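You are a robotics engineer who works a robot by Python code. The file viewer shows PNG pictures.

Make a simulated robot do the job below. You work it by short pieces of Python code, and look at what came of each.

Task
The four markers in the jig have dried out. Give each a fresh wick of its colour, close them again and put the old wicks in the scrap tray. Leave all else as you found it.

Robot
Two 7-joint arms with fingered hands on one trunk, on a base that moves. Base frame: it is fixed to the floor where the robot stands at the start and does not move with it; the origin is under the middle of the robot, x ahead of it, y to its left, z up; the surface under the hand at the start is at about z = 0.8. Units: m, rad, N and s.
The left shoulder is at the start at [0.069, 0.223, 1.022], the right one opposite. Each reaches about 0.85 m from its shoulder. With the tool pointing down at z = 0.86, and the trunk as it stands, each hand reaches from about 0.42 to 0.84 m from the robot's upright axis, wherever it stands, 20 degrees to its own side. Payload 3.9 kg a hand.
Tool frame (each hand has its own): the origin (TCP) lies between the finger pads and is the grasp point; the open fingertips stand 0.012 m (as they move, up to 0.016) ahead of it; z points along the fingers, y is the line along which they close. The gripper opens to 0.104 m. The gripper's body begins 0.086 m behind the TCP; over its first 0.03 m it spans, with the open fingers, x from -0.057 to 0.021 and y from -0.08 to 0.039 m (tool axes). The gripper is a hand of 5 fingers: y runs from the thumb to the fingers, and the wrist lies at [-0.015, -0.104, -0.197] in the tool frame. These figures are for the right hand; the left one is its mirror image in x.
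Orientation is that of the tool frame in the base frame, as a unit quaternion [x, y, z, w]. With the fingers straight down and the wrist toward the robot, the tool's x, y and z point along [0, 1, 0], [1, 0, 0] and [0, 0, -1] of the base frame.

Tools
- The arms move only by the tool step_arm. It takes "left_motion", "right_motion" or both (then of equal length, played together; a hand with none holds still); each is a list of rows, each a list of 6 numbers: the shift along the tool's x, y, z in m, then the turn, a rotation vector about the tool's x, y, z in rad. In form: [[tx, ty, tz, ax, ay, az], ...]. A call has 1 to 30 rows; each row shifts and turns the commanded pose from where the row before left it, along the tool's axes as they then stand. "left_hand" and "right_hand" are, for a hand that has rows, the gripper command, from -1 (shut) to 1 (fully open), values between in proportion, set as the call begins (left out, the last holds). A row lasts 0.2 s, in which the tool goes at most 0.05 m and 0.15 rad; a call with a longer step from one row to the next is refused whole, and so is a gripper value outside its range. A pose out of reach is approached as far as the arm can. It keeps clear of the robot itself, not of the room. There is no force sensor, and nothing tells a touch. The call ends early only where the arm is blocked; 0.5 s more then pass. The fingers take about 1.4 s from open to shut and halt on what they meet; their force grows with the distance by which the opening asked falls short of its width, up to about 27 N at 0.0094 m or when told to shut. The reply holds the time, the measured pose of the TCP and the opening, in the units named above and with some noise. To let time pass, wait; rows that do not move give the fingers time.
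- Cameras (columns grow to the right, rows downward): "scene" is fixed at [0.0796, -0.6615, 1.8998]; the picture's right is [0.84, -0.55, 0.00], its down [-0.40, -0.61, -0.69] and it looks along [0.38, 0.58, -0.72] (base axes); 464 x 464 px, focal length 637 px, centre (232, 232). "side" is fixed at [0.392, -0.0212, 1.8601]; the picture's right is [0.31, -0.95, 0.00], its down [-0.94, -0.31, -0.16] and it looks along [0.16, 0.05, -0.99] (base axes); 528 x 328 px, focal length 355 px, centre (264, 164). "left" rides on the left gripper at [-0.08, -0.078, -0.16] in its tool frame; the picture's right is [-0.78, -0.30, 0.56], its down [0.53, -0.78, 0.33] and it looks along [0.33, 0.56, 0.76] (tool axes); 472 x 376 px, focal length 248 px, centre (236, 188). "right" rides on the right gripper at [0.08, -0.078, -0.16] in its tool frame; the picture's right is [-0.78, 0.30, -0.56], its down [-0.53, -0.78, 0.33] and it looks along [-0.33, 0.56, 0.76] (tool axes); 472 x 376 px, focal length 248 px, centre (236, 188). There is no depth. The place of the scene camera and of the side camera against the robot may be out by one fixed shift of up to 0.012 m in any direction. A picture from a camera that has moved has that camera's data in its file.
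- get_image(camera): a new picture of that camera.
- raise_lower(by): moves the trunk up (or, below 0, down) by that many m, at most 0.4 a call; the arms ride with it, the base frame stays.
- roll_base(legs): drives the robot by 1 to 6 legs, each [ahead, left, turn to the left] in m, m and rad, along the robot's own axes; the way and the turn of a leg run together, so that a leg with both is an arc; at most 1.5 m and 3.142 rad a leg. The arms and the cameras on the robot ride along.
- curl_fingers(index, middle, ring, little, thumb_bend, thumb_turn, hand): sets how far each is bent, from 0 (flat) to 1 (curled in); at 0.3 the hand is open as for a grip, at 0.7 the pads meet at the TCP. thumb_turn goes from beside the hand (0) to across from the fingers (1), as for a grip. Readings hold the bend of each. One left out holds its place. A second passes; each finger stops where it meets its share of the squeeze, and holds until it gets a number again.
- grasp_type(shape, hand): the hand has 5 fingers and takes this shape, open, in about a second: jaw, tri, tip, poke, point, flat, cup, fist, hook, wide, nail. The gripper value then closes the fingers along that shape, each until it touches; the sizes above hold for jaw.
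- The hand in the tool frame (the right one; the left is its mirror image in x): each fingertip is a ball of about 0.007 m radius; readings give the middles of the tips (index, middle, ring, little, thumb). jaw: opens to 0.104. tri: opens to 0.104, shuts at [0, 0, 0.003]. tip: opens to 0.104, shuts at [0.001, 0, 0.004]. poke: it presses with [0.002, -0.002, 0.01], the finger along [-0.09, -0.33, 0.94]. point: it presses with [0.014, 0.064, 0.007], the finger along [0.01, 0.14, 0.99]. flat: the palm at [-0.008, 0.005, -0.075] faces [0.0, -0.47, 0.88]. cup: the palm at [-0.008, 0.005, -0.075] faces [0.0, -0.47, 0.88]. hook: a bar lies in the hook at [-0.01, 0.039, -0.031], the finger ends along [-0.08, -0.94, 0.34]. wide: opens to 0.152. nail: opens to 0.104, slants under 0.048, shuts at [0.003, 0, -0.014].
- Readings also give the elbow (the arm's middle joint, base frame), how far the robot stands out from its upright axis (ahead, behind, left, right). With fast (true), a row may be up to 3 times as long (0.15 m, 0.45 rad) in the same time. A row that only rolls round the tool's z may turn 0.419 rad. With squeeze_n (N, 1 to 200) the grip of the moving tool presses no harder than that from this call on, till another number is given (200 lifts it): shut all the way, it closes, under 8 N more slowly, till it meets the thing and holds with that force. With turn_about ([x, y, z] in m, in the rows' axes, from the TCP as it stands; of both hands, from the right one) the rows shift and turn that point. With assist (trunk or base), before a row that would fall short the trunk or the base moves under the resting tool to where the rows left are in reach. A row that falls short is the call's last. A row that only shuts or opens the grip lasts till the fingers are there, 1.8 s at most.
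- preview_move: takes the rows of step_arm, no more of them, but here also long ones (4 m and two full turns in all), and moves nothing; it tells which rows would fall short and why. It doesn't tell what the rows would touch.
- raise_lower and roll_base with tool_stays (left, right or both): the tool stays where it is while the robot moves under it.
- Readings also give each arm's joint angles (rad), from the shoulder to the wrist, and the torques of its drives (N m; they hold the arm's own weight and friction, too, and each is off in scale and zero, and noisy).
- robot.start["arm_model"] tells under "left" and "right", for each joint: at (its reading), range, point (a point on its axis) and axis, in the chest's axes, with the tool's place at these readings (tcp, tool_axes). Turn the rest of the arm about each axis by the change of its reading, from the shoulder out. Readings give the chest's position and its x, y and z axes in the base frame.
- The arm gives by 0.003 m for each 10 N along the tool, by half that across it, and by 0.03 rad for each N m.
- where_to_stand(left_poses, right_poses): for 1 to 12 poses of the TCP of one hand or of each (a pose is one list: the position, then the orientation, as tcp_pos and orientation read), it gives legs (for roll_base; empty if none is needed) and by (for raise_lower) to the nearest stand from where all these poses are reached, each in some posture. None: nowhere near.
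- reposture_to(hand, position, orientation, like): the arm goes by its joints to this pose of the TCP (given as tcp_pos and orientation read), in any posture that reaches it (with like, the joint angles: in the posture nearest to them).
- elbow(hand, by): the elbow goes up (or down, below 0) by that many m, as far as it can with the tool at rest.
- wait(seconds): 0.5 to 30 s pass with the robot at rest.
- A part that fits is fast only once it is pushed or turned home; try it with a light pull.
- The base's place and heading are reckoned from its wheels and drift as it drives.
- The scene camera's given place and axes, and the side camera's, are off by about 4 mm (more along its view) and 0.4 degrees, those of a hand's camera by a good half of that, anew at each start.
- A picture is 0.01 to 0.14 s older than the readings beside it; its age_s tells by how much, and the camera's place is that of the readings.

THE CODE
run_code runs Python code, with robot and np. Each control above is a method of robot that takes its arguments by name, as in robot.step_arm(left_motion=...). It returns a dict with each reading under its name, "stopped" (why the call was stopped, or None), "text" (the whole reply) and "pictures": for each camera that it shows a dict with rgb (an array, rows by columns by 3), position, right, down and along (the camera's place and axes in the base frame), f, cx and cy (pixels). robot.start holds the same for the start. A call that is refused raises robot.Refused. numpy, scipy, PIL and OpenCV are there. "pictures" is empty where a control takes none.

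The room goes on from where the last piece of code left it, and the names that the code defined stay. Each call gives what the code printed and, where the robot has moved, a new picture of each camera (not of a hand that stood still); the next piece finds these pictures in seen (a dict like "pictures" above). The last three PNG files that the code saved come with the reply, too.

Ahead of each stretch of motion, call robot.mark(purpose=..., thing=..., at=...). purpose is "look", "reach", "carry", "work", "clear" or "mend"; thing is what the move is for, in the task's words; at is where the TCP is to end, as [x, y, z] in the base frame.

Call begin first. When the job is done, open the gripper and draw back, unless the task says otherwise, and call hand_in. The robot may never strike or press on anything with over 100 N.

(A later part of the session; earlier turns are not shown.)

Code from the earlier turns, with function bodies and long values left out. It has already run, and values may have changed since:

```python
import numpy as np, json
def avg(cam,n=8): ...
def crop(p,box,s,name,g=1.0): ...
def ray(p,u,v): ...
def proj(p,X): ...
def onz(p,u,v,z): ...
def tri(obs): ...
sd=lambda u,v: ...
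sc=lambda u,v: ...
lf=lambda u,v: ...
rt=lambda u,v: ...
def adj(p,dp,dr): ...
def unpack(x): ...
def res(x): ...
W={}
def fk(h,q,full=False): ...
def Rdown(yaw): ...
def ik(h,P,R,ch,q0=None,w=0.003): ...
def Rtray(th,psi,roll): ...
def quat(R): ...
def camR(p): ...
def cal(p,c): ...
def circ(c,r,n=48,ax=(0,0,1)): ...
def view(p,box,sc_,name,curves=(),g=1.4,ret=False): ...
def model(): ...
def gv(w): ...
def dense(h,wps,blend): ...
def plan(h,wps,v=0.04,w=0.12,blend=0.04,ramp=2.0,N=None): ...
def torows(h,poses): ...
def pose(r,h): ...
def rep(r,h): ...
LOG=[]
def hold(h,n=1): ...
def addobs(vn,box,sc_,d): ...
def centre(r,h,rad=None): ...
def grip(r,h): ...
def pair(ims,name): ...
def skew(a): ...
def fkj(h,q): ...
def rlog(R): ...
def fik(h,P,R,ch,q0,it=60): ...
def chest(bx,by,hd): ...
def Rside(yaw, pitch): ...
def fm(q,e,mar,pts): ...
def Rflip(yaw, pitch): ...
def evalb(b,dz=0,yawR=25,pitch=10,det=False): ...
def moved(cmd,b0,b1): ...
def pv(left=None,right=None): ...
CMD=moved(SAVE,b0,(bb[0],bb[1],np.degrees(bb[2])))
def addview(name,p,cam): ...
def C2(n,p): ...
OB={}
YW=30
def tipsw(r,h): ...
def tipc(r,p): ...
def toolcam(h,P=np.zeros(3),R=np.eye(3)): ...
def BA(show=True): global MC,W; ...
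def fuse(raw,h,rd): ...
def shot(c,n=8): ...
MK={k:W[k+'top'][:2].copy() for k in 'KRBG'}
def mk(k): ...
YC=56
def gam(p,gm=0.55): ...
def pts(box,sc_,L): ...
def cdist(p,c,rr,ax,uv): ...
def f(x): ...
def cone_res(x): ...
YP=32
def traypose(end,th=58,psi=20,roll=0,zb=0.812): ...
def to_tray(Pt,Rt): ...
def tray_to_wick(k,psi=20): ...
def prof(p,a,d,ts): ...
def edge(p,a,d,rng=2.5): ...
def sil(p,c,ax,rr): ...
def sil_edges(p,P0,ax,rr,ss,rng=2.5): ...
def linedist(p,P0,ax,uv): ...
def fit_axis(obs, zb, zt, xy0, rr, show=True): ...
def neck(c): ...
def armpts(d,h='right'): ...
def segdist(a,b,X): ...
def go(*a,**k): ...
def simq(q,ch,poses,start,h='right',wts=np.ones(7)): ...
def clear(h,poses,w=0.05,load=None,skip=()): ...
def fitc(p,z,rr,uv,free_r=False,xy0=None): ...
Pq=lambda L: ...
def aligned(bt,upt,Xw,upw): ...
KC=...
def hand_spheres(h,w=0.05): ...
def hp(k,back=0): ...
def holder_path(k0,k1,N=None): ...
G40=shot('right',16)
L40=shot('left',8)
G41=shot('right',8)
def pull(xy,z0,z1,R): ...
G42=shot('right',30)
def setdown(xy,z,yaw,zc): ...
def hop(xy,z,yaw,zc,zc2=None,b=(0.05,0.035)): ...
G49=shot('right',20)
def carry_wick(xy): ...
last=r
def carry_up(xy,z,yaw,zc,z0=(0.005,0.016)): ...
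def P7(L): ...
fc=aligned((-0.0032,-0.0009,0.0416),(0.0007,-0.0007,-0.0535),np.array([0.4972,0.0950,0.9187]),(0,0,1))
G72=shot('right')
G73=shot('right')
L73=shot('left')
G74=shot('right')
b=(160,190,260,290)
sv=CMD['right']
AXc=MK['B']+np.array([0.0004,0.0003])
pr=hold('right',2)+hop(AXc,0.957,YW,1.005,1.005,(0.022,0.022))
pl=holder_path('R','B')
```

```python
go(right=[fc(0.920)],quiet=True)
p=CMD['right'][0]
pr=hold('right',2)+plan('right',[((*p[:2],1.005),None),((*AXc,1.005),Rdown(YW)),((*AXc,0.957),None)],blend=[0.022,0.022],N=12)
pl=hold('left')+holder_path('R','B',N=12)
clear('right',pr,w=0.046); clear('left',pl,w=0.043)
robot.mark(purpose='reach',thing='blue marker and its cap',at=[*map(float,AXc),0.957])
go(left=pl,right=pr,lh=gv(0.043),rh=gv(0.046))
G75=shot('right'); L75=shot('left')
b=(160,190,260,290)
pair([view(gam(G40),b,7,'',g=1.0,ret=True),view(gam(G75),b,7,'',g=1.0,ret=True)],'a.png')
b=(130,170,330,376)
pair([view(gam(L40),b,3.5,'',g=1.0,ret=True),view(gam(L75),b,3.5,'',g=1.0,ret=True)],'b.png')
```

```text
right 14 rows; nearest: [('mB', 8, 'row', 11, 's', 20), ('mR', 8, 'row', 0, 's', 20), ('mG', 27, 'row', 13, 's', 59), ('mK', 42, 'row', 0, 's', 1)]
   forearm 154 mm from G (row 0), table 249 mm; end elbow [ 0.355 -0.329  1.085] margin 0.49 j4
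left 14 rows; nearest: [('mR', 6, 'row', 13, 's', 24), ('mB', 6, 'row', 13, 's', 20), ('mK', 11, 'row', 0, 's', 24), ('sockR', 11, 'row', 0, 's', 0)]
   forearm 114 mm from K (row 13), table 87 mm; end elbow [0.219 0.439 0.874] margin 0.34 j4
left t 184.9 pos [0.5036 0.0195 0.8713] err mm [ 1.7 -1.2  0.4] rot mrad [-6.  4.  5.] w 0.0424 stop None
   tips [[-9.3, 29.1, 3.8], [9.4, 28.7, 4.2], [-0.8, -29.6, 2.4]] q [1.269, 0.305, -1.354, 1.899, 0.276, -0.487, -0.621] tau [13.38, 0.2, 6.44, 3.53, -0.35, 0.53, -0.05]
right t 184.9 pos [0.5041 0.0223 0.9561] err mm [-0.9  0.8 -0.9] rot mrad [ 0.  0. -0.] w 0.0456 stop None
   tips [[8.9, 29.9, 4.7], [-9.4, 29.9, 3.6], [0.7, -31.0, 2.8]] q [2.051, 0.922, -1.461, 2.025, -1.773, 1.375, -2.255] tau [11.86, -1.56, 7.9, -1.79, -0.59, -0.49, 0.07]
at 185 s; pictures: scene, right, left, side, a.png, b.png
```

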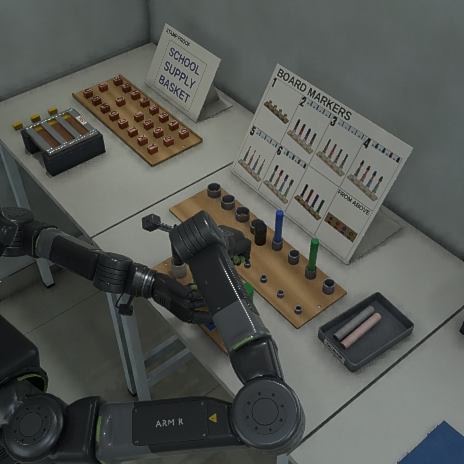

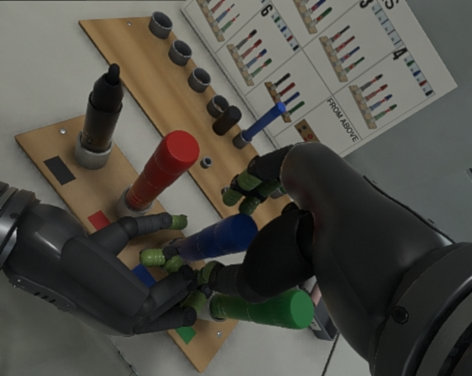

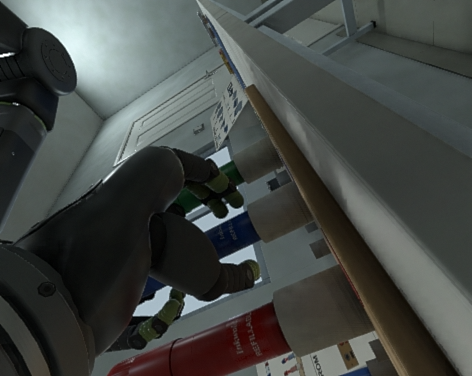

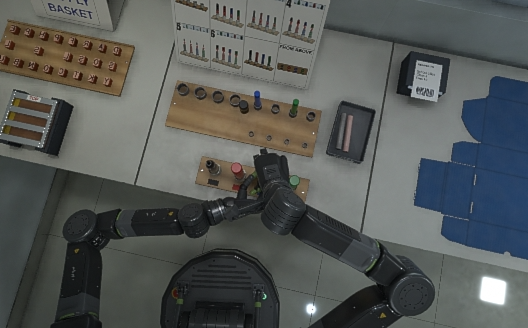

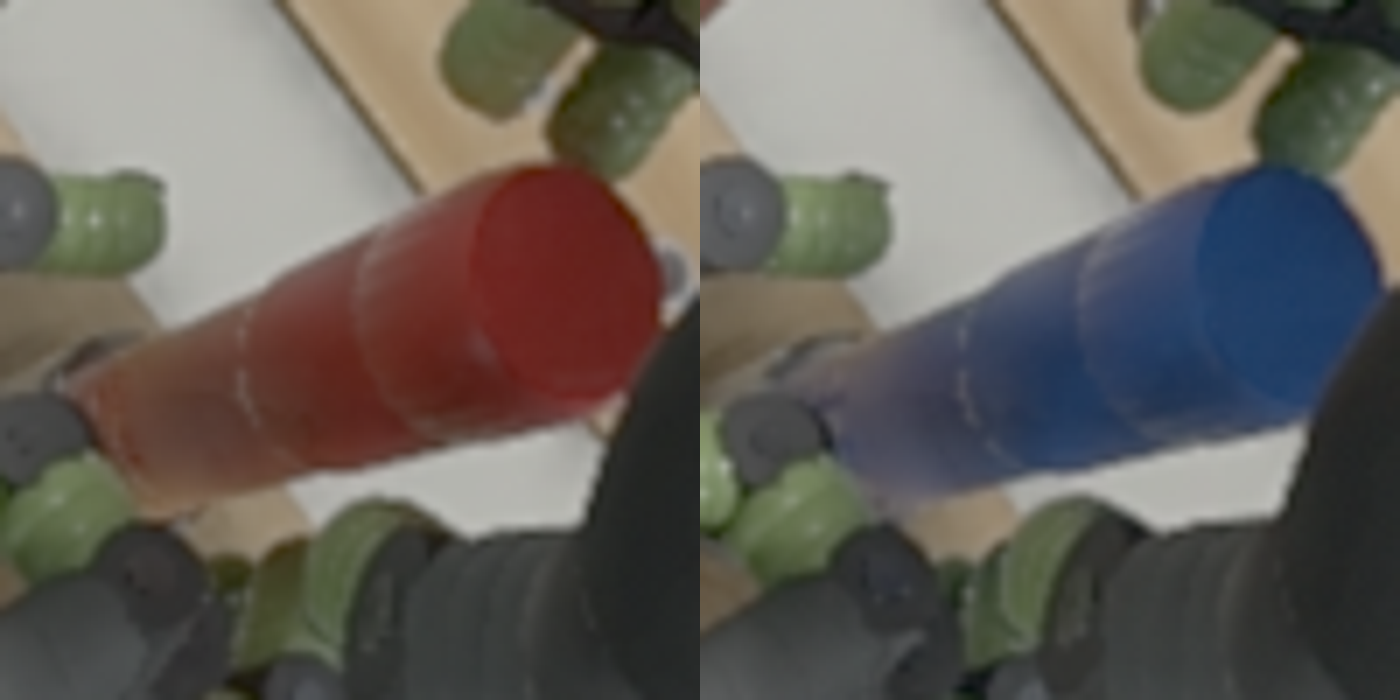

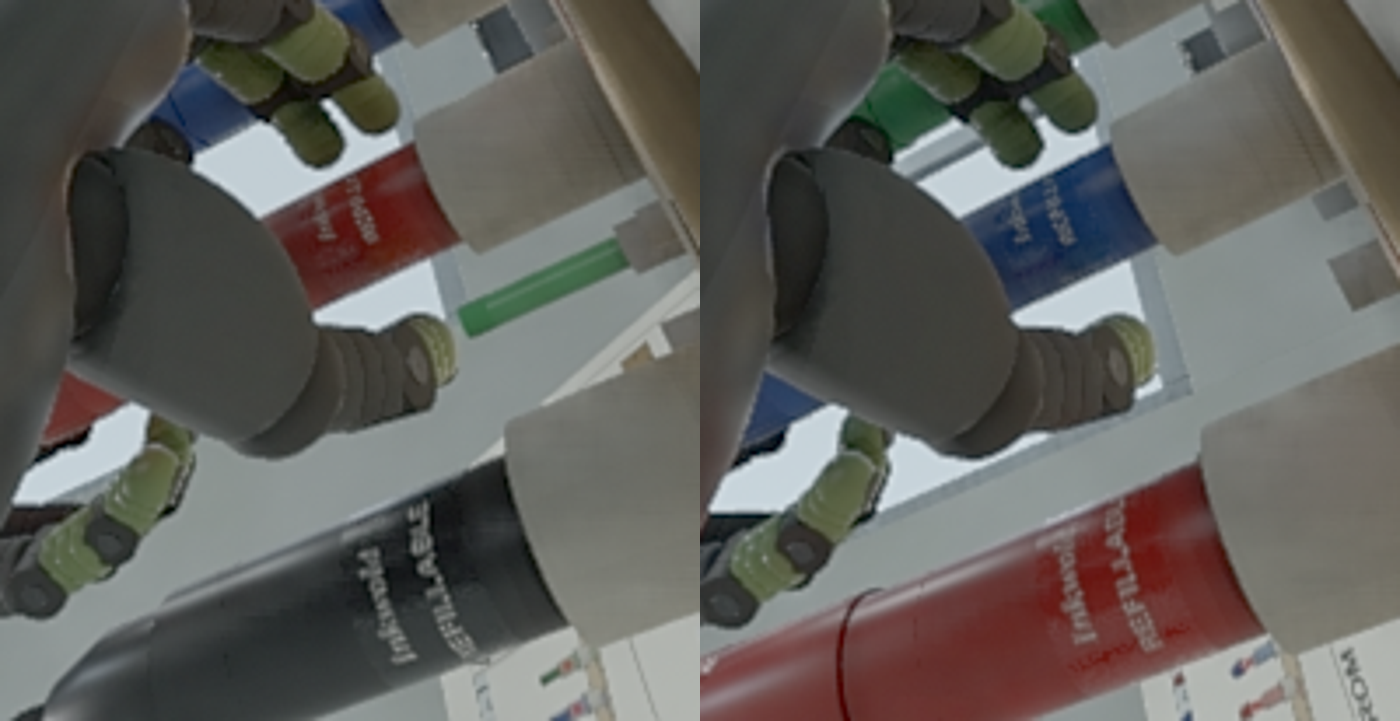

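```python
go(left=hold('left'),right=hold('right'),lh=-1,rh=-1,sq=22); grip(last,'right'); grip(last,'left')
G76=shot('right')
assert 0.012<last['right_width']<0.026 and 0.012<last['left_width']<0.026
robot.mark(purpose='work',thing='blue cap',at=[*map(float,AXc),1.018])
go(right=pull(AXc,0.957,1.018,Rdown(YW))); rep(last,'left'); grip(last,'right')
G77=shot('right'); L77=shot('left')
b=(160,190,260,290)
pair([view(gam(G76),b,7,'',g=1.0,ret=True),view(gam(G77),b,7,'',g=1.0,ret=True)],'a.png')
b=(130,170,330,376)
pair([view(gam(L75),b,3.5,'',g=1.0,ret=True),view(gam(L77),b,3.5,'',g=1.0,ret=True)],'b.png')
```

```text
left t 186.7 pos [0.5065 0.0196 0.8713] err mm [ 4.6 -1.1  0.4] rot mrad [-6.  4.  5.] w 0.0199 stop None
   tips [[-9.2, 17.3, 4.4], [9.1, 16.1, 2.7], [0.2, -15.4, 2.4]] q [1.271, 0.305, -1.354, 1.895, 0.278, -0.485, -0.621] tau [13.28, -0.59, 5.97, 4.02, -0.16, 0.69, -0.03]
right t 186.7 pos [0.504  0.0222 0.9561] err mm [-1.   0.7 -0.9] rot mrad [-3. -1.  3.] w 0.0181 stop None
   tips [[7.9, 15.2, 3.2], [-9.0, 17.9, 4.1], [-0.2, -18.1, 3.4]] q [2.053, 0.922, -1.461, 2.025, -1.773, 1.377, -2.253] tau [12.2, -1.74, 8.21, -2.14, -0.92, -0.38, 0.14]
   centre in tool mm [-3.2  0.3] dia 23.2 world [0.5068 0.0189 0.957 ]
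   centre in tool mm [-1.  2.] dia 20.8 world [0.5014 0.0189 0.8699]
right t 188.6 pos [0.5039 0.0214 1.0173] err mm [-1.1 -0.1 -0.7] rot mrad [-1. -2. -0.] w 0.0172 stop None
   tips [[8.7, 13.3, 3.8], [-9.0, 17.9, 4.1], [-0.2, -18.1, 3.4]] q [2.175, 0.876, -1.419, 1.922, -1.648, 1.466, -2.316] tau [12.09, -3.58, 8.38, -2.55, -0.52, -0.37, 0.1]
left t 188.6 pos [0.5053 0.0202 0.8722] err mm [ 3.4 -0.5  1.3] rot mrad [-6.  4.  5.] w 0.0192 stop None
   tips [[-9.2, 17.3, 4.4], [9.5, 15.8, 2.5], [0.2, -15.4, 2.4]] q [1.272, 0.305, -1.354, 1.899, 0.274, -0.489, -0.618] tau [13.09, -0.19, 5.03, 4.14, 0.08, 0.47, 0.02]
   centre in tool mm [-4.2 -0. ] dia 23.1 world [0.5071 0.0179 1.018 ]
at 189 s; pictures: scene, right, left, side, a.png, b.png
```

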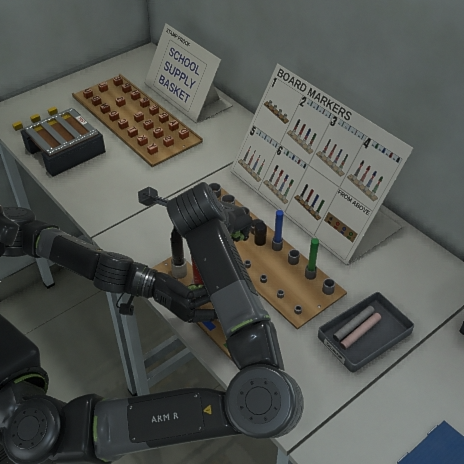

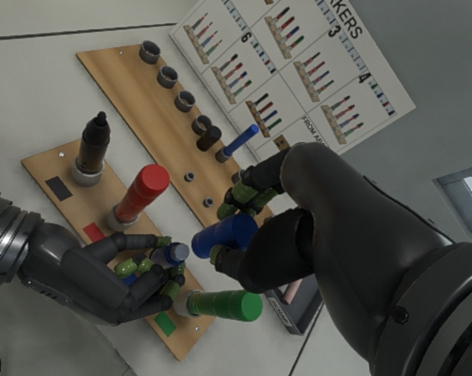

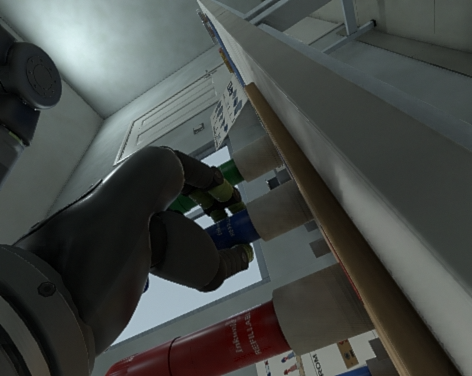

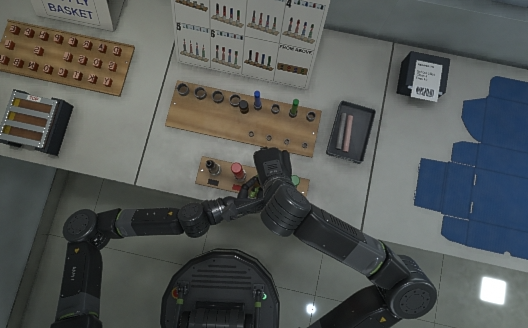

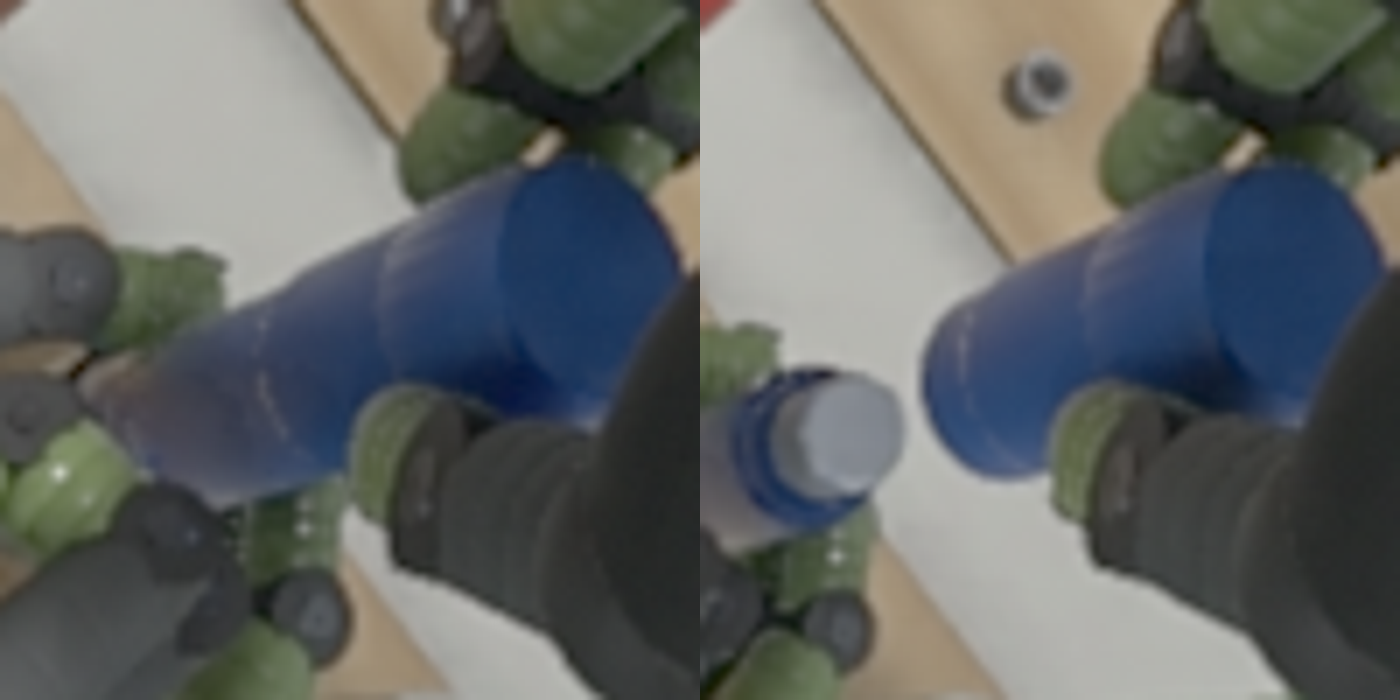

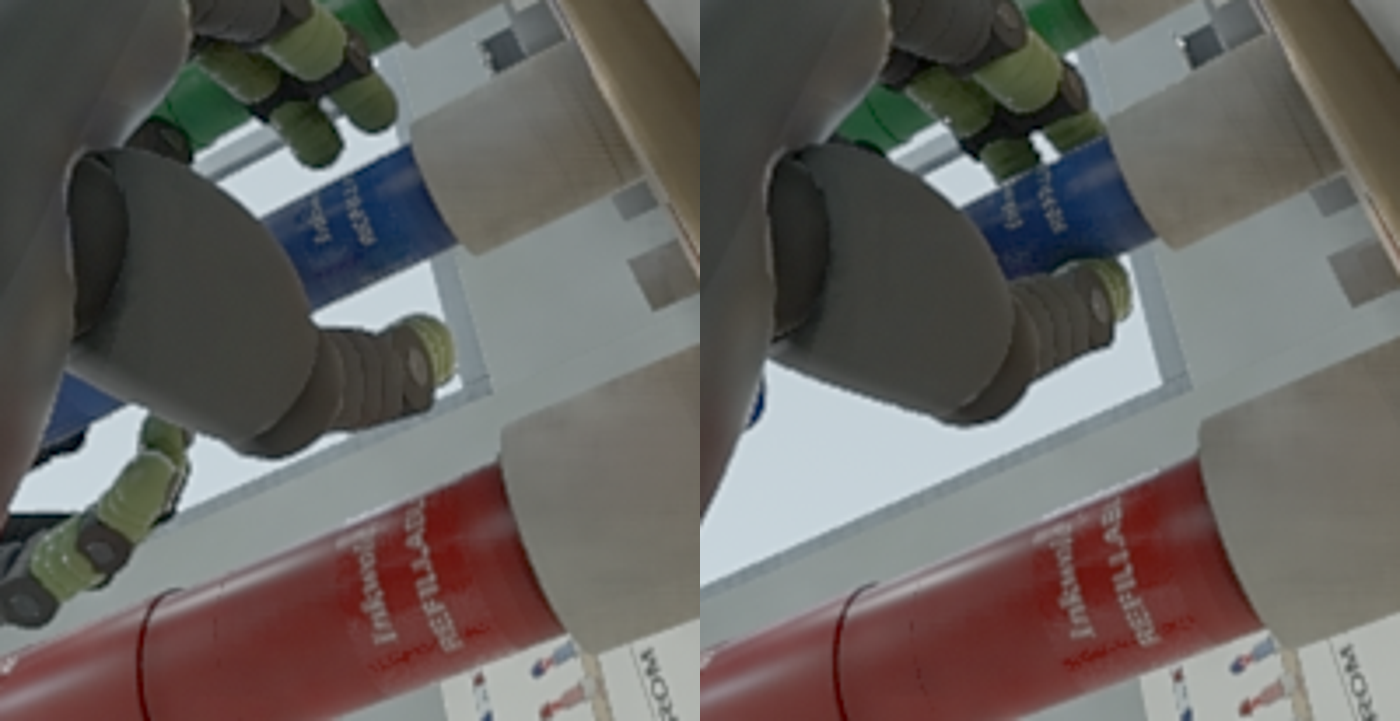

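```python
T=G77['tool']; bx=(160,190)
sk,_,e1=fitc(T,0.0511,0.0127,P7([(921,380),(928,340),(950,308),(932,425),(960,460),(1005,479)]))
ct=onz(T,160+(1296-700)/7,190+283/7,0.0511-0.066)
sh,_,e2=fitc(T,1.0173-0.905,0.0123,P7([(730,440),(740,400),(770,374),(810,365),(742,495),(775,528),(815,532)]))
wt=onz(T,160+(854-700)/7,190+430/7,1.0173-0.927)
print(sk,ct,sh,wt,e1,e2)
p,R=CMD['right']; print(p+R@np.r_[sh,0.1123],p+R@wt)
view(gam(T),(160,205,265,280),12,'a.png',g=1.0,curves=[circ([*sk,0.0511],0.0127),circ(ct,0.012),circ([*sh,1.0173-0.905],0.0123),circ(wt,0.008)])
OB['mB']=(*MK['B'],0.0123,0.927)
for xy,yw in (((0.622,0.160),32),((0.675,0.055),32),((0.672,0.03),25)):
    pr=setdown(np.array(xy),0.857,yw,1.035); print(xy); clear('right',pr,w=0.042,load=(.051,.0137))
```

```text
[-0.003   0.0013] [-0.0033  0.0012 -0.0149] [ 0.0013 -0.0018] [ 0.0016 -0.0022  0.0903] 0.0952833050358076 0.8001046271528989
[0.5027 0.0217 0.9057] [0.5022 0.0218 0.9277]
(0.622, 0.16)
right 12 rows; nearest: [('table', -1, 'row', 11, 's', 91), ('capK', 24, 'row', 11, 's', 11), ('mR', 28, 'row', 2, 's', 91), ('mB', 34, 'row', 0, 's', 91)]
   forearm 39 mm from G (row 11), table 197 mm; end elbow [ 0.415 -0.184  1.046] margin 0.52 j7
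(0.675, 0.055)
right 12 rows; nearest: [('table', -1, 'row', 11, 's', 91), ('wG', 11, 'row', 11, 's', 51), ('wB', 16, 'row', 8, 's', 4), ('mB', 34, 'row', 0, 's', 91)]
   forearm 43 mm from G (row 11), table 189 mm; end elbow [ 0.402 -0.248  1.036] margin 0.28 j7
(0.672, 0.03)
right 12 rows; nearest: [('table', -1, 'row', 11, 's', 91), ('wG', 7, 'row', 11, 's', 51), ('mB', 34, 'row', 0, 's', 91), ('wB', 44, 'row', 8, 's', 4)]
   forearm 45 mm from G (row 11), table 192 mm; end elbow [ 0.395 -0.266  1.039] margin 0.42 j7
at 189 s; pictures: a.png
```

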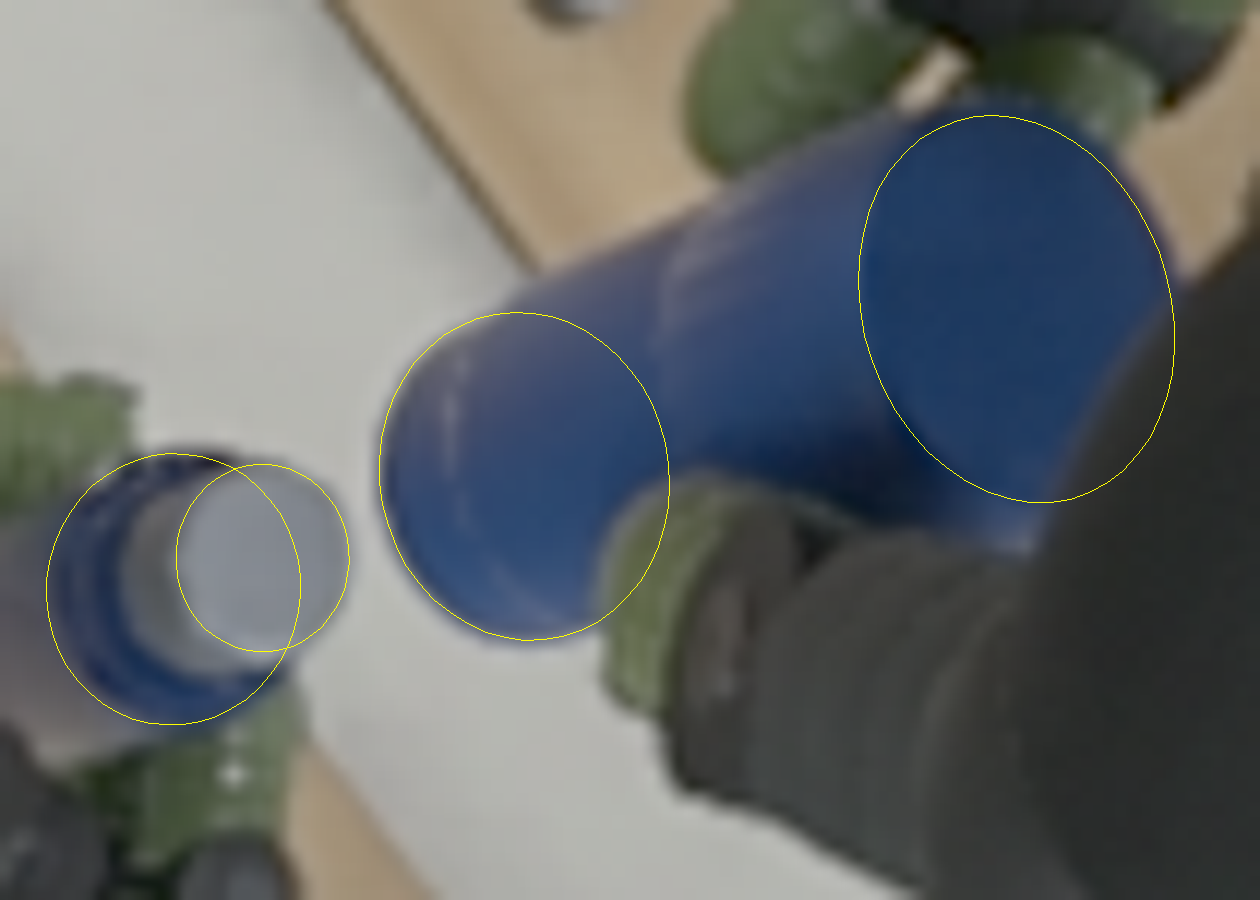

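```python
PB=np.array([0.621,0.164])
pr=setdown(PB,0.8572,YP,1.035)
c=clear('right',pr,w=0.042,load=(.051,.0137)); assert c>0.012
robot.mark(purpose='carry',thing='blue cap with cone',at=[*map(float,PB),0.8572])
go(left=hold('left'),right=pr,sq=8)
G78=shot('right')
b=(160,190,260,290)
pair([view(gam(G77),b,7,'',g=1.0,ret=True),view(gam(G78),b,7,'',g=1.0,ret=True)],'a.png')
```

```text
right 12 rows; nearest: [('table', -1, 'row', 11, 's', 91), ('mR', 27, 'row', 2, 's', 91), ('capK', 27, 'row', 11, 's', 11), ('mB', 34, 'row', 0, 's', 91)]
   forearm 40 mm from G (row 11), table 197 mm; end elbow [ 0.416 -0.18   1.047] margin 0.52 j7
left t 191.3 pos [0.5046 0.0208 0.8709] err mm [ 2.7  0.1 -0. ] rot mrad [-6.  4.  5.] w 0.0211 stop None
   tips [[-9.2, 17.3, 4.4], [8.8, 17.8, 2.4], [-0.9, -16.6, 3.0]] q [1.279, 0.304, -1.353, 1.906, 0.276, -0.499, -0.618] tau [12.73, -0.48, 5.49, 3.91, -0.04, 0.66, 0.02]
right t 191.3 pos [0.6179 0.1653 0.8569] err mm [-3.1  1.3 -0.3] rot mrad [ 4. -2.  4.] w 0.0175 stop None
   tips [[8.8, 14.1, 4.0], [-9.0, 17.9, 4.1], [-0.2, -19.1, 3.3]] q [1.876, 0.449, -1.604, 1.408, -1.927, 1.094, -2.365] tau [17.62, -0.36, 7.77, -0.27, -0.19, -0.35, 0.18]
at 191 s; pictures: scene, right, side, a.png
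```

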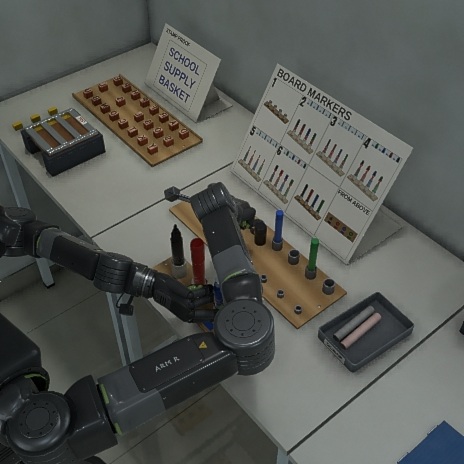

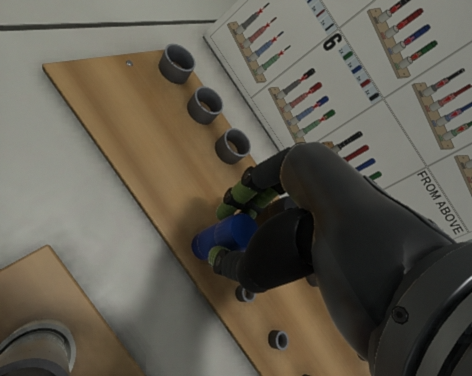

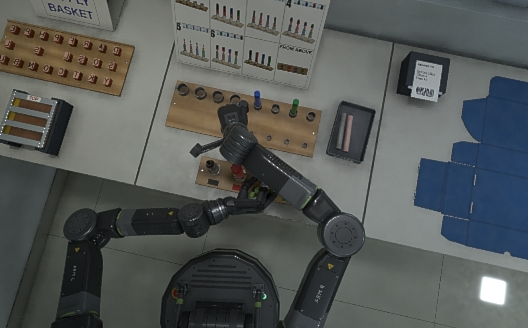

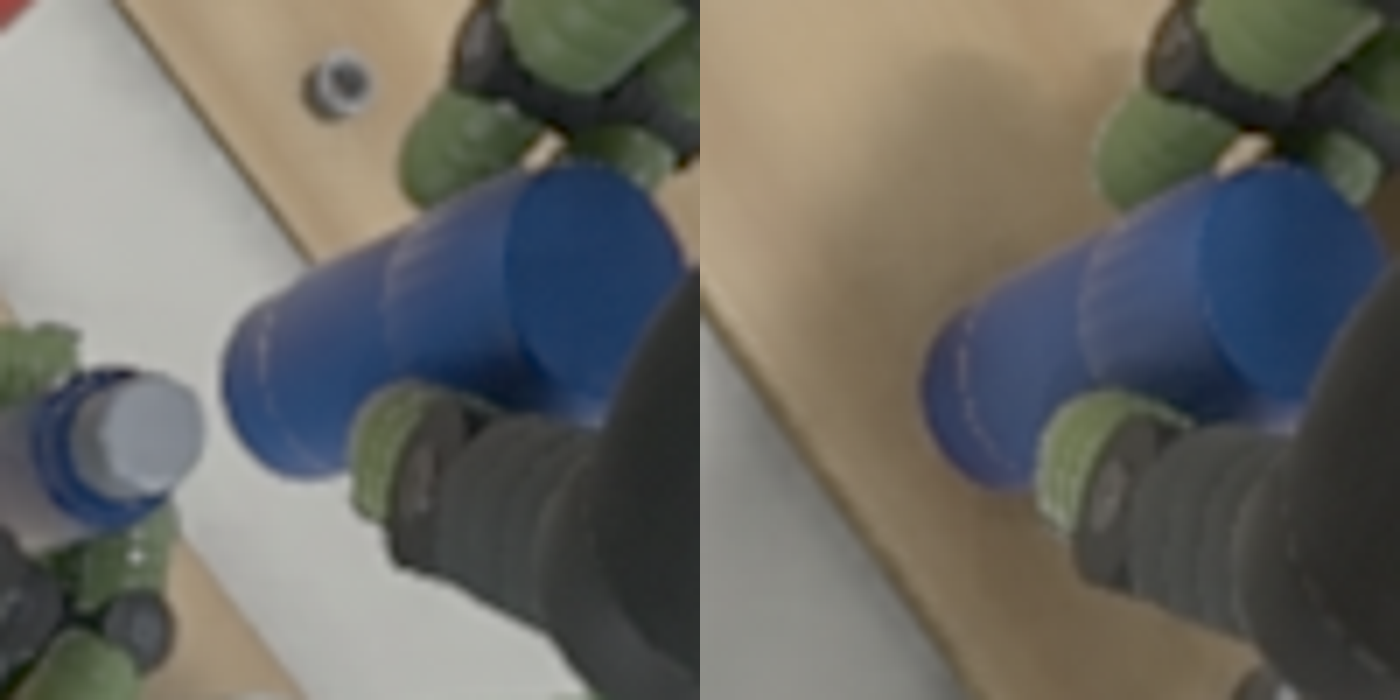

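```python
robot.mark(purpose='clear',thing='blue cap with cone',at=[*map(float,PB),0.8572])
go(right=hold('right'),rh=gv(0.046),quiet=True)
G79=shot('right')
T=G79['tool']; p,R=pose(last,'right')
BC=(p+R@np.array([-0.003,0.0,0]))[:2]; OB['cap']=(*BC,0.0137,0.873); print(BC)
WXB=np.array([0.5030,0.0215])+0.001*Rdown(YC)[:2,1]
pr=hop(WXB,0.9245,YC,0.98,1.0,(.06,.03))
c=clear('right',pr,w=0.046); 
view(gam(G79),(160,190,260,290),7,'a.png',g=1.0)
go(right=pr,prev=True)
```

```text
[0.6196 0.1626]
right 11 rows; nearest: [('cap', 7, 'row', 0, 's', 20), ('mB', 10, 'row', 10, 's', 20), ('mR', 18, 'row', 9, 's', 4), ('mG', 24, 'row', 10, 's', 28)]
   forearm 50 mm from G (row 0), table 206 mm; end elbow [ 0.347 -0.346  1.056] margin 0.15 j7
11 rows: every row is in reach
right fingertips at the last pose, as now bent (base frame): [[0.511, 0.053, 0.919], [0.525, 0.043, 0.92], [0.519, 0.003, 0.979], [0.528, -0.004, 0.986], [0.485, -0.003, 0.921]]
at 193 s; pictures: scene, right, side, a.png
```

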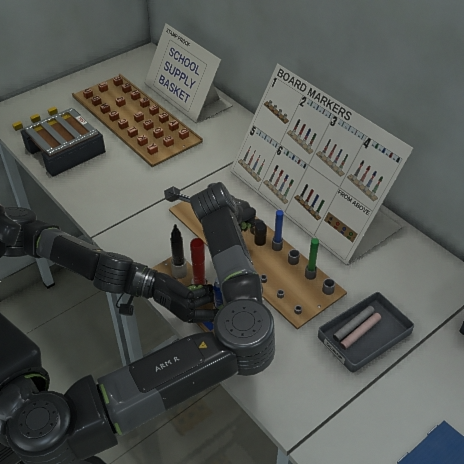

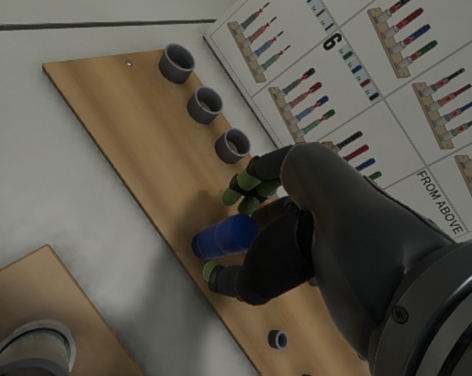

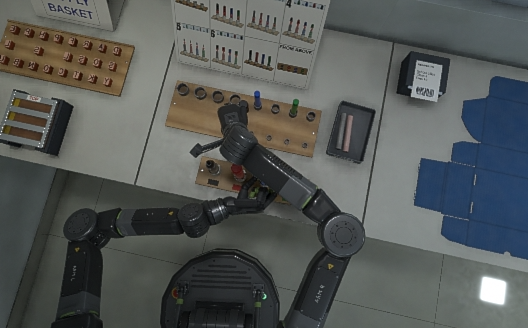

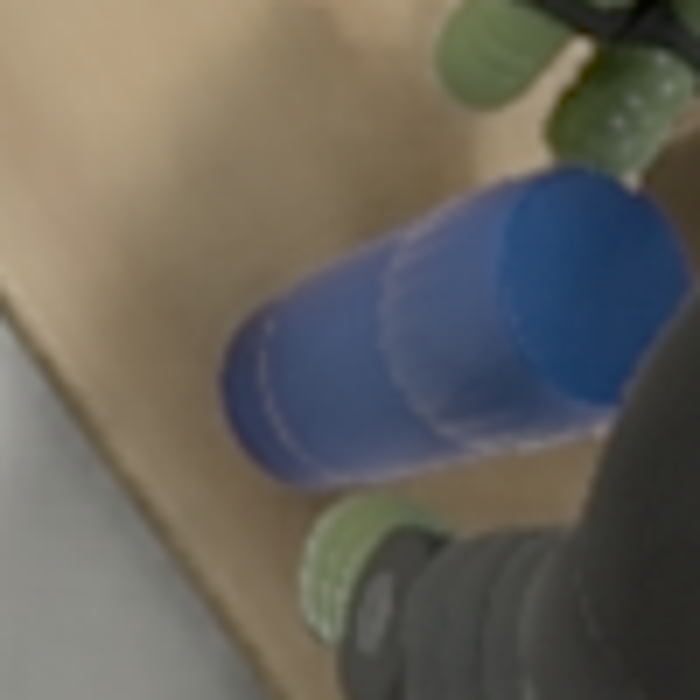

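```python
pr=hop(WXB,0.9245,YC,0.98,1.0,(.06,.03))
robot.mark(purpose='reach',thing='old blue wick',at=[*map(float,WXB),0.9245])
go(right=pr,rh=gv(0.038))
G80=shot('right')
b=(180,190,280,290)
pair([view(gam(G49),b,7,'',g=1.0,ret=True),view(gam(G80),b,7,'',g=1.0,ret=True)],'a.png')
```

```text
right t 196.0 pos [0.5024 0.0223 0.9226] err mm [-1.2 -0.  -1.9] rot mrad [ 1. -2.  3.] w 0.0379 stop None
   tips [[9.6, 25.7, 4.2], [-8.1, 25.7, 4.1], [-0.1, -26.9, 3.7]] q [1.913, 0.99, -1.407, 1.963, -1.587, 1.175, -2.833] tau [11.73, -2.25, 8.15, -0.9, -0.11, -0.69, 0.06]
at 196 s; pictures: scene, right, side, a.png
```

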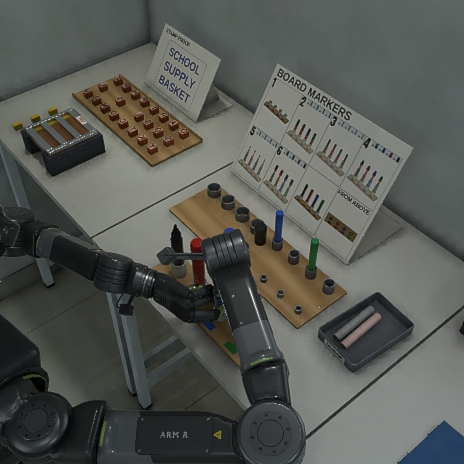

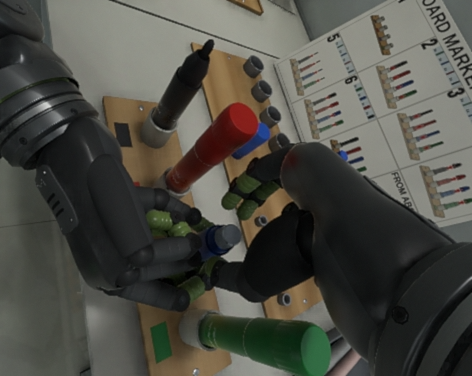

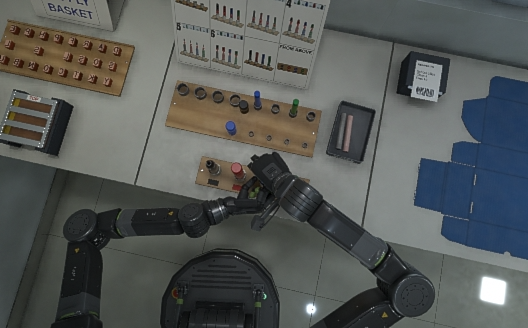

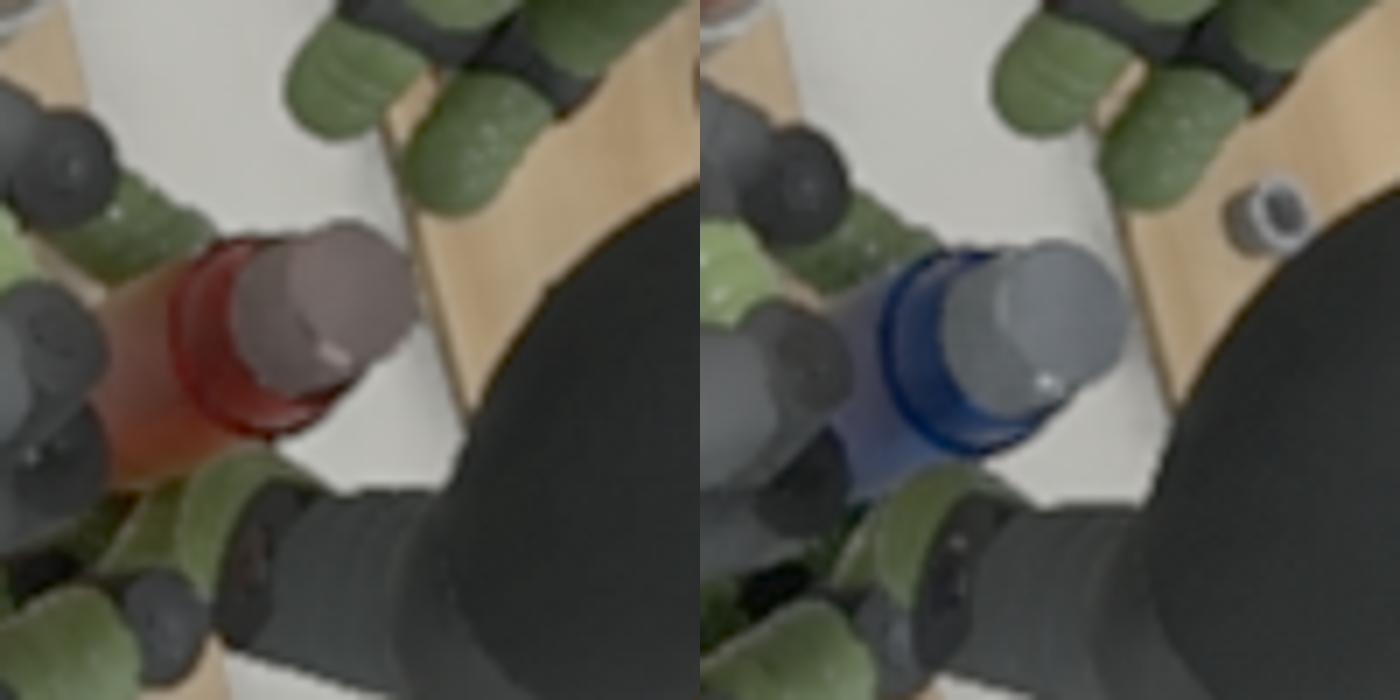

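```python
t=onz(G80['tool'],231.9,234.6,0.9226-0.927); t0=onz(G49['tool'],230.3,232.0,0.9253-0.927); print(t,t0)
p,R=CMD['right']; WXB=(p+R@np.r_[t[:2]-[0,-0.001],0])[:2]; print(WXB)
go(right=[(np.r_[WXB,0.927],R)],quiet=True)
go(right=hold('right'),rh=-1,sq=10); grip(last,'right')
G81=shot('right')
assert 0.003<last['right_width']<0.014
robot.mark(purpose='work',thing='old blue wick',at=[*map(float,WXB),1.032])
pr=[(np.r_[WXB,z],R) for z in (0.931,0.939,0.952,0.972,0.994,1.015,1.032)]
clear('right',pr,w=0.012,skip=('mB',))
go(right=pr); grip(last,'right')
G82=shot('right')
OB['mB']=(*MK['B'],0.0123,0.913)
b=(160,190,260,290)
pair([view(gam(G81),b,7,'',g=1.0,ret=True),view(gam(G82),b,7,'',g=1.0,ret=True)],'a.png')
Pt,Rt=traypose((0.785,-0.188),th=56,psi=14)
pr=to_tray(Pt,Rt); print(Pt)
clear('right',pr,w=0.012,load=(.11,.008),skip=('mB','sockB'))
go(right=pr,prev=True)
```

```text
[ 0.0007 -0.0021 -0.0044] [ 0.0013  0.0004 -0.0017]
[0.5024 0.0218]
right t 198.2 pos [0.5019 0.0233 0.9256] err mm [-0.5  1.5 -1.4] rot mrad [ 3. -5.  3.] w 0.0091 stop None
   tips [[9.0, 8.5, 4.4], [-8.8, 11.6, 4.0], [0.8, -15.0, 2.5]] q [1.916, 0.991, -1.403, 1.965, -1.581, 1.18, -2.833] tau [11.65, -1.44, 7.69, -0.61, -0.12, -0.58, 0.17]
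   centre in tool mm [-1.8 -0.9] dia 14.7 world [0.5034 0.02   0.927 ]
right 7 rows; nearest: [('mR', 21, 'row', 0, 's', 4), ('mG', 24, 'row', 0, 's', 59), ('sockB', 70, 'row', 0, 's', 0), ('sockR', 80, 'row', 0, 's', 0)]
   forearm 124 mm from G (row 0), table 223 mm; end elbow [ 0.355 -0.324  1.096] margin 0.13 j7
right t 200.0 pos [0.5006 0.0237 1.0321] err mm [-1.8  1.9  0.1] rot mrad [ 3. -3.  3.] w 0.007 stop None
   tips [[9.2, 8.2, 3.7], [-9.3, 8.8, 4.0], [0.7, -14.7, 2.4]] q [2.108, 0.901, -1.318, 1.796, -1.41, 1.384, -2.875] tau [11.87, -2.42, 7.56, -1.48, -0.11, -0.72, 0.11]
   centre in tool mm [-0.4 -1.3] dia 12.9 world [0.502  0.0205 1.032 ]
[ 0.6965 -0.2101  0.8735]
right 14 rows; nearest: [('trB7', 32, 'row', 13, 's', 91), ('trB8', 33, 'row', 13, 's', 91), ('trB6', 33, 'row', 13, 's', 91), ('trB9', 35, 'row', 13, 's', 91)]
   forearm 171 mm from G (row 10), table 114 mm; end elbow [ 0.224 -0.445  1.004] margin 0.00 j5
14 rows: every row is in reach
right fingertips at the last pose, as now bent (base frame): [[0.695, -0.202, 0.923], [0.7, -0.219, 0.924], [0.64, -0.25, 0.951], [0.639, -0.263, 0.952], [0.684, -0.213, 0.904]]
at 200 s; pictures: scene, right, side, a.png
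```

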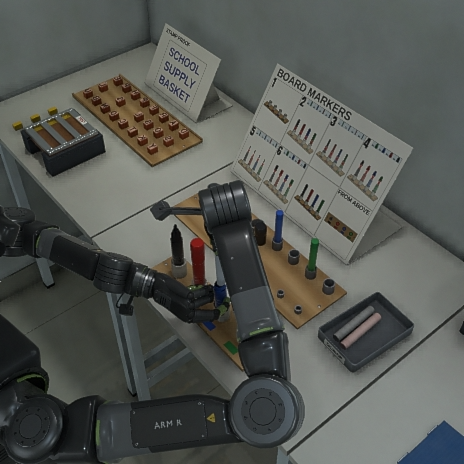

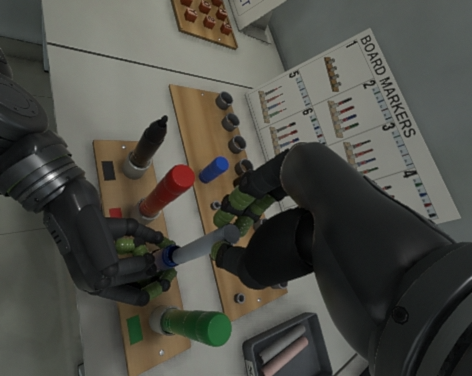

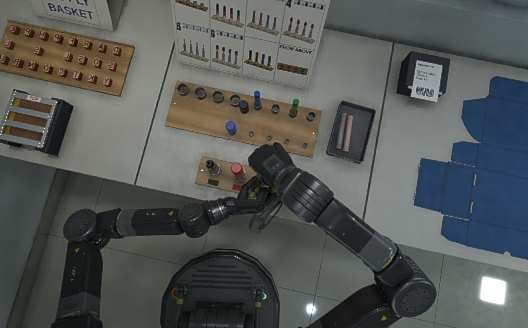

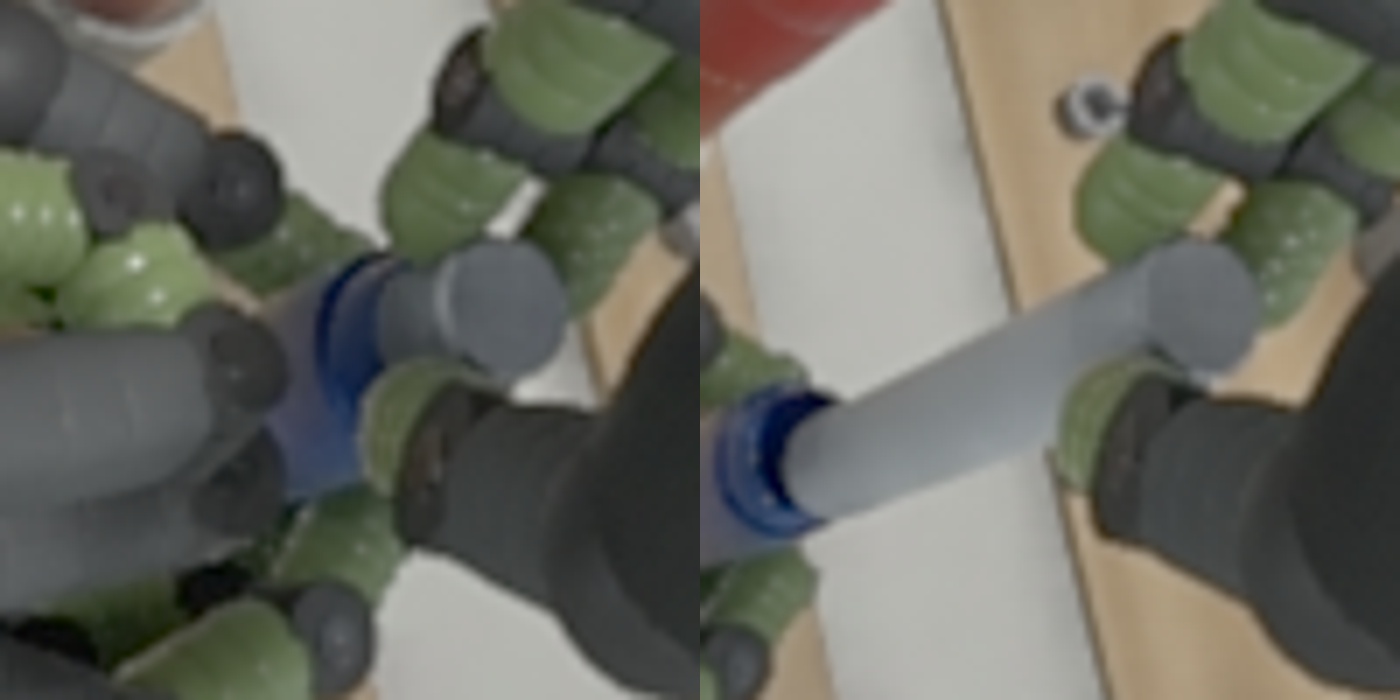

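```python
Pt,Rt=traypose((0.785,-0.189),th=56,psi=16)
pr=to_tray(Pt,Rt); print(Pt)
sv=CMD['right']; CMD['right']=list(pr[-1]); pr2=plan('right',[(Pt+[0,0,0.001],Rt)],v=0.02,ramp=1.5); CMD['right']=sv
c=clear('right',pr+pr2,w=0.012,load=(.11,.008),skip=('mB','sockB'))
assert c>0.012
robot.mark(purpose='carry',thing='old blue wick',at=[float(x) for x in Pt])
go(right=pr+pr2)
G83=shot('right'); D=shot('side'); S=shot('scene')
pair([view(D,(315,90,390,175),8,'a.png',g=1.5,ret=True),view(gam(G83),(100,180,280,350),4,'',g=1.0,ret=True)],'a.png')
```

```text
[ 0.6973 -0.2141  0.8735]
right 18 rows; nearest: [('table', 7, 'row', 17, 's', 91), ('trB7', 14, 'row', 17, 's', 91), ('trB6', 16, 'row', 17, 's', 91), ('trB8', 16, 'row', 17, 's', 91)]
   forearm 175 mm from G (row 10), table 73 mm; end elbow [ 0.228 -0.44   0.98 ] margin 0.00 j5
right t 205.6 pos [ 0.6956 -0.2138  0.8762] err mm [-1.7  0.3  1.7] rot mrad [-1.  1. -2.] w 0.0081 stop None
   tips [[9.1, 7.4, 3.6], [-8.4, 9.3, 4.1], [0.8, -15.0, 2.3]] q [0.347, 0.958, 0.014, 1.749, -2.777, 0.241, -2.545] tau [8.42, 11.38, 7.59, 4.09, -0.02, -0.87, 0.24]
at 206 s; pictures: scene, right, side, a.png
```

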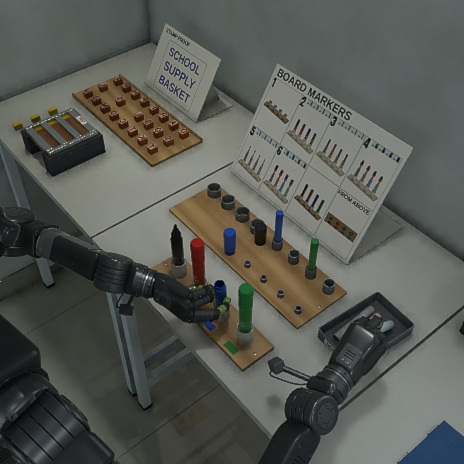

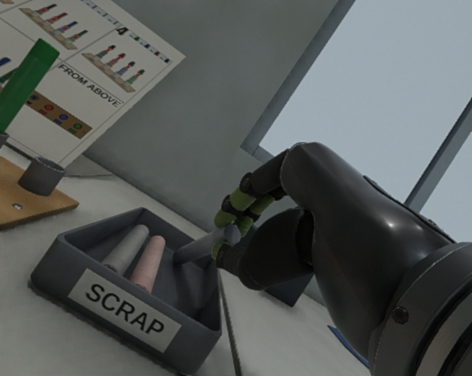

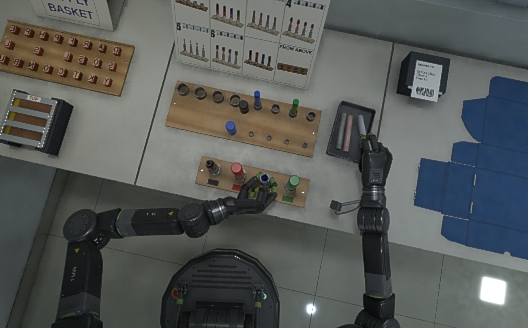

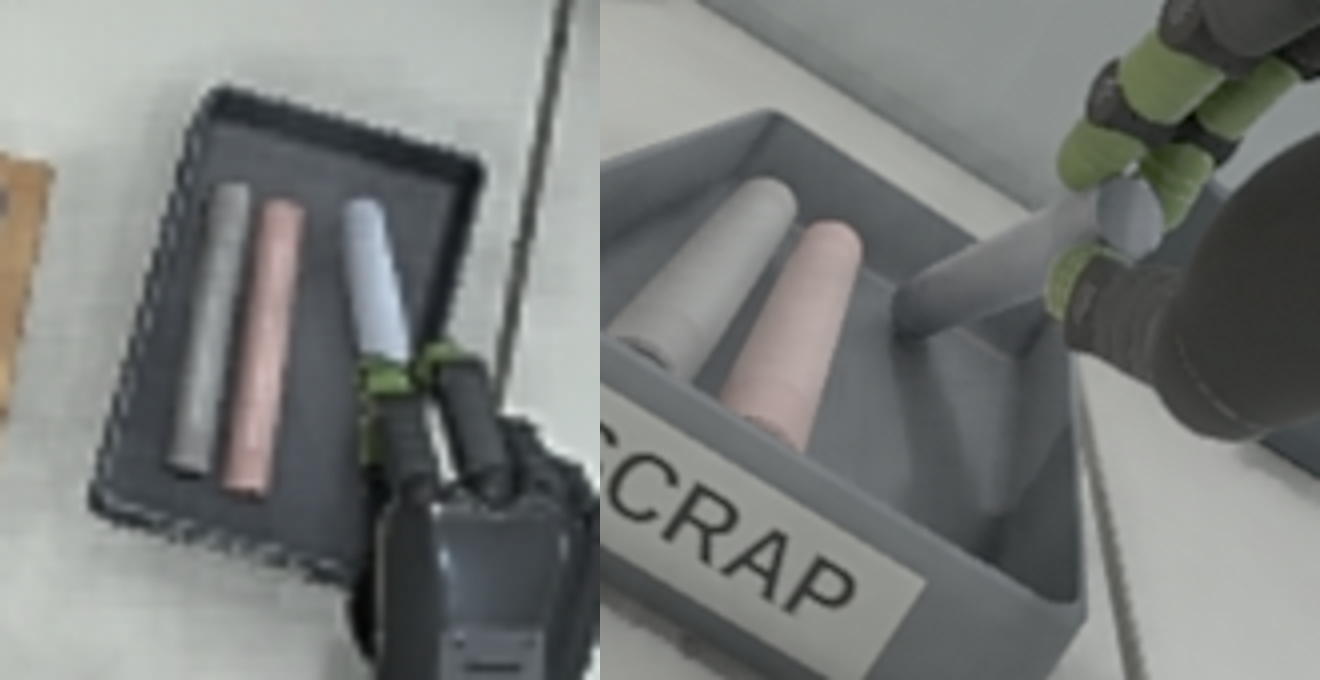

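```python
p,R=CMD['right']; d=np.array([np.cos(np.radians(16)),np.sin(np.radians(16)),0])
a=[(p+[0,0.004,0],R),(p+[0,0.007,0],R)]+[(p+[0,0.007,0]+(-0.028*d+[0,0,0.005])*f,R) for f in (1/3,2/3,1)]
robot.mark(purpose='clear',thing='old blue wick',at=[float(x) for x in a[-1][0]])
go(right=a,rh=gv(0.038))
G84=shot('right'); D84=shot('side'); S84=shot('scene')
cv=[circ([*BC,0.8726],0.012),circ([*KC,0.860],0.012),circ([*MK['B'],0.913],0.0105),circ([*MK['R'],0.971],0.012),circ([*MK['G'],0.971],0.012)]+[circ([*W['w'+k][:2],0.919],0.008) for k in 'GB']
view(S84,(160,190,360,340),5,'a.png',g=1.4,curves=cv)
view(D84,(190,80,390,200),6,'b.png',g=1.4,curves=cv)
```

```text
right t 207.1 pos [ 0.6701 -0.214   0.8796] err mm [-0.3  0.9  0.1] rot mrad [-1.  1. -2.] w 0.0378 stop None
   tips [[9.0, 26.1, 4.0], [-8.7, 26.3, 4.4], [0.1, -26.6, 2.5]] q [0.225, 0.955, 0.124, 1.855, -2.789, 0.278, -2.529] tau [7.65, 11.33, 7.35, 4.01, -0.07, -0.88, 0.11]
at 207 s; pictures: scene, right, side, a.png, b.png
```

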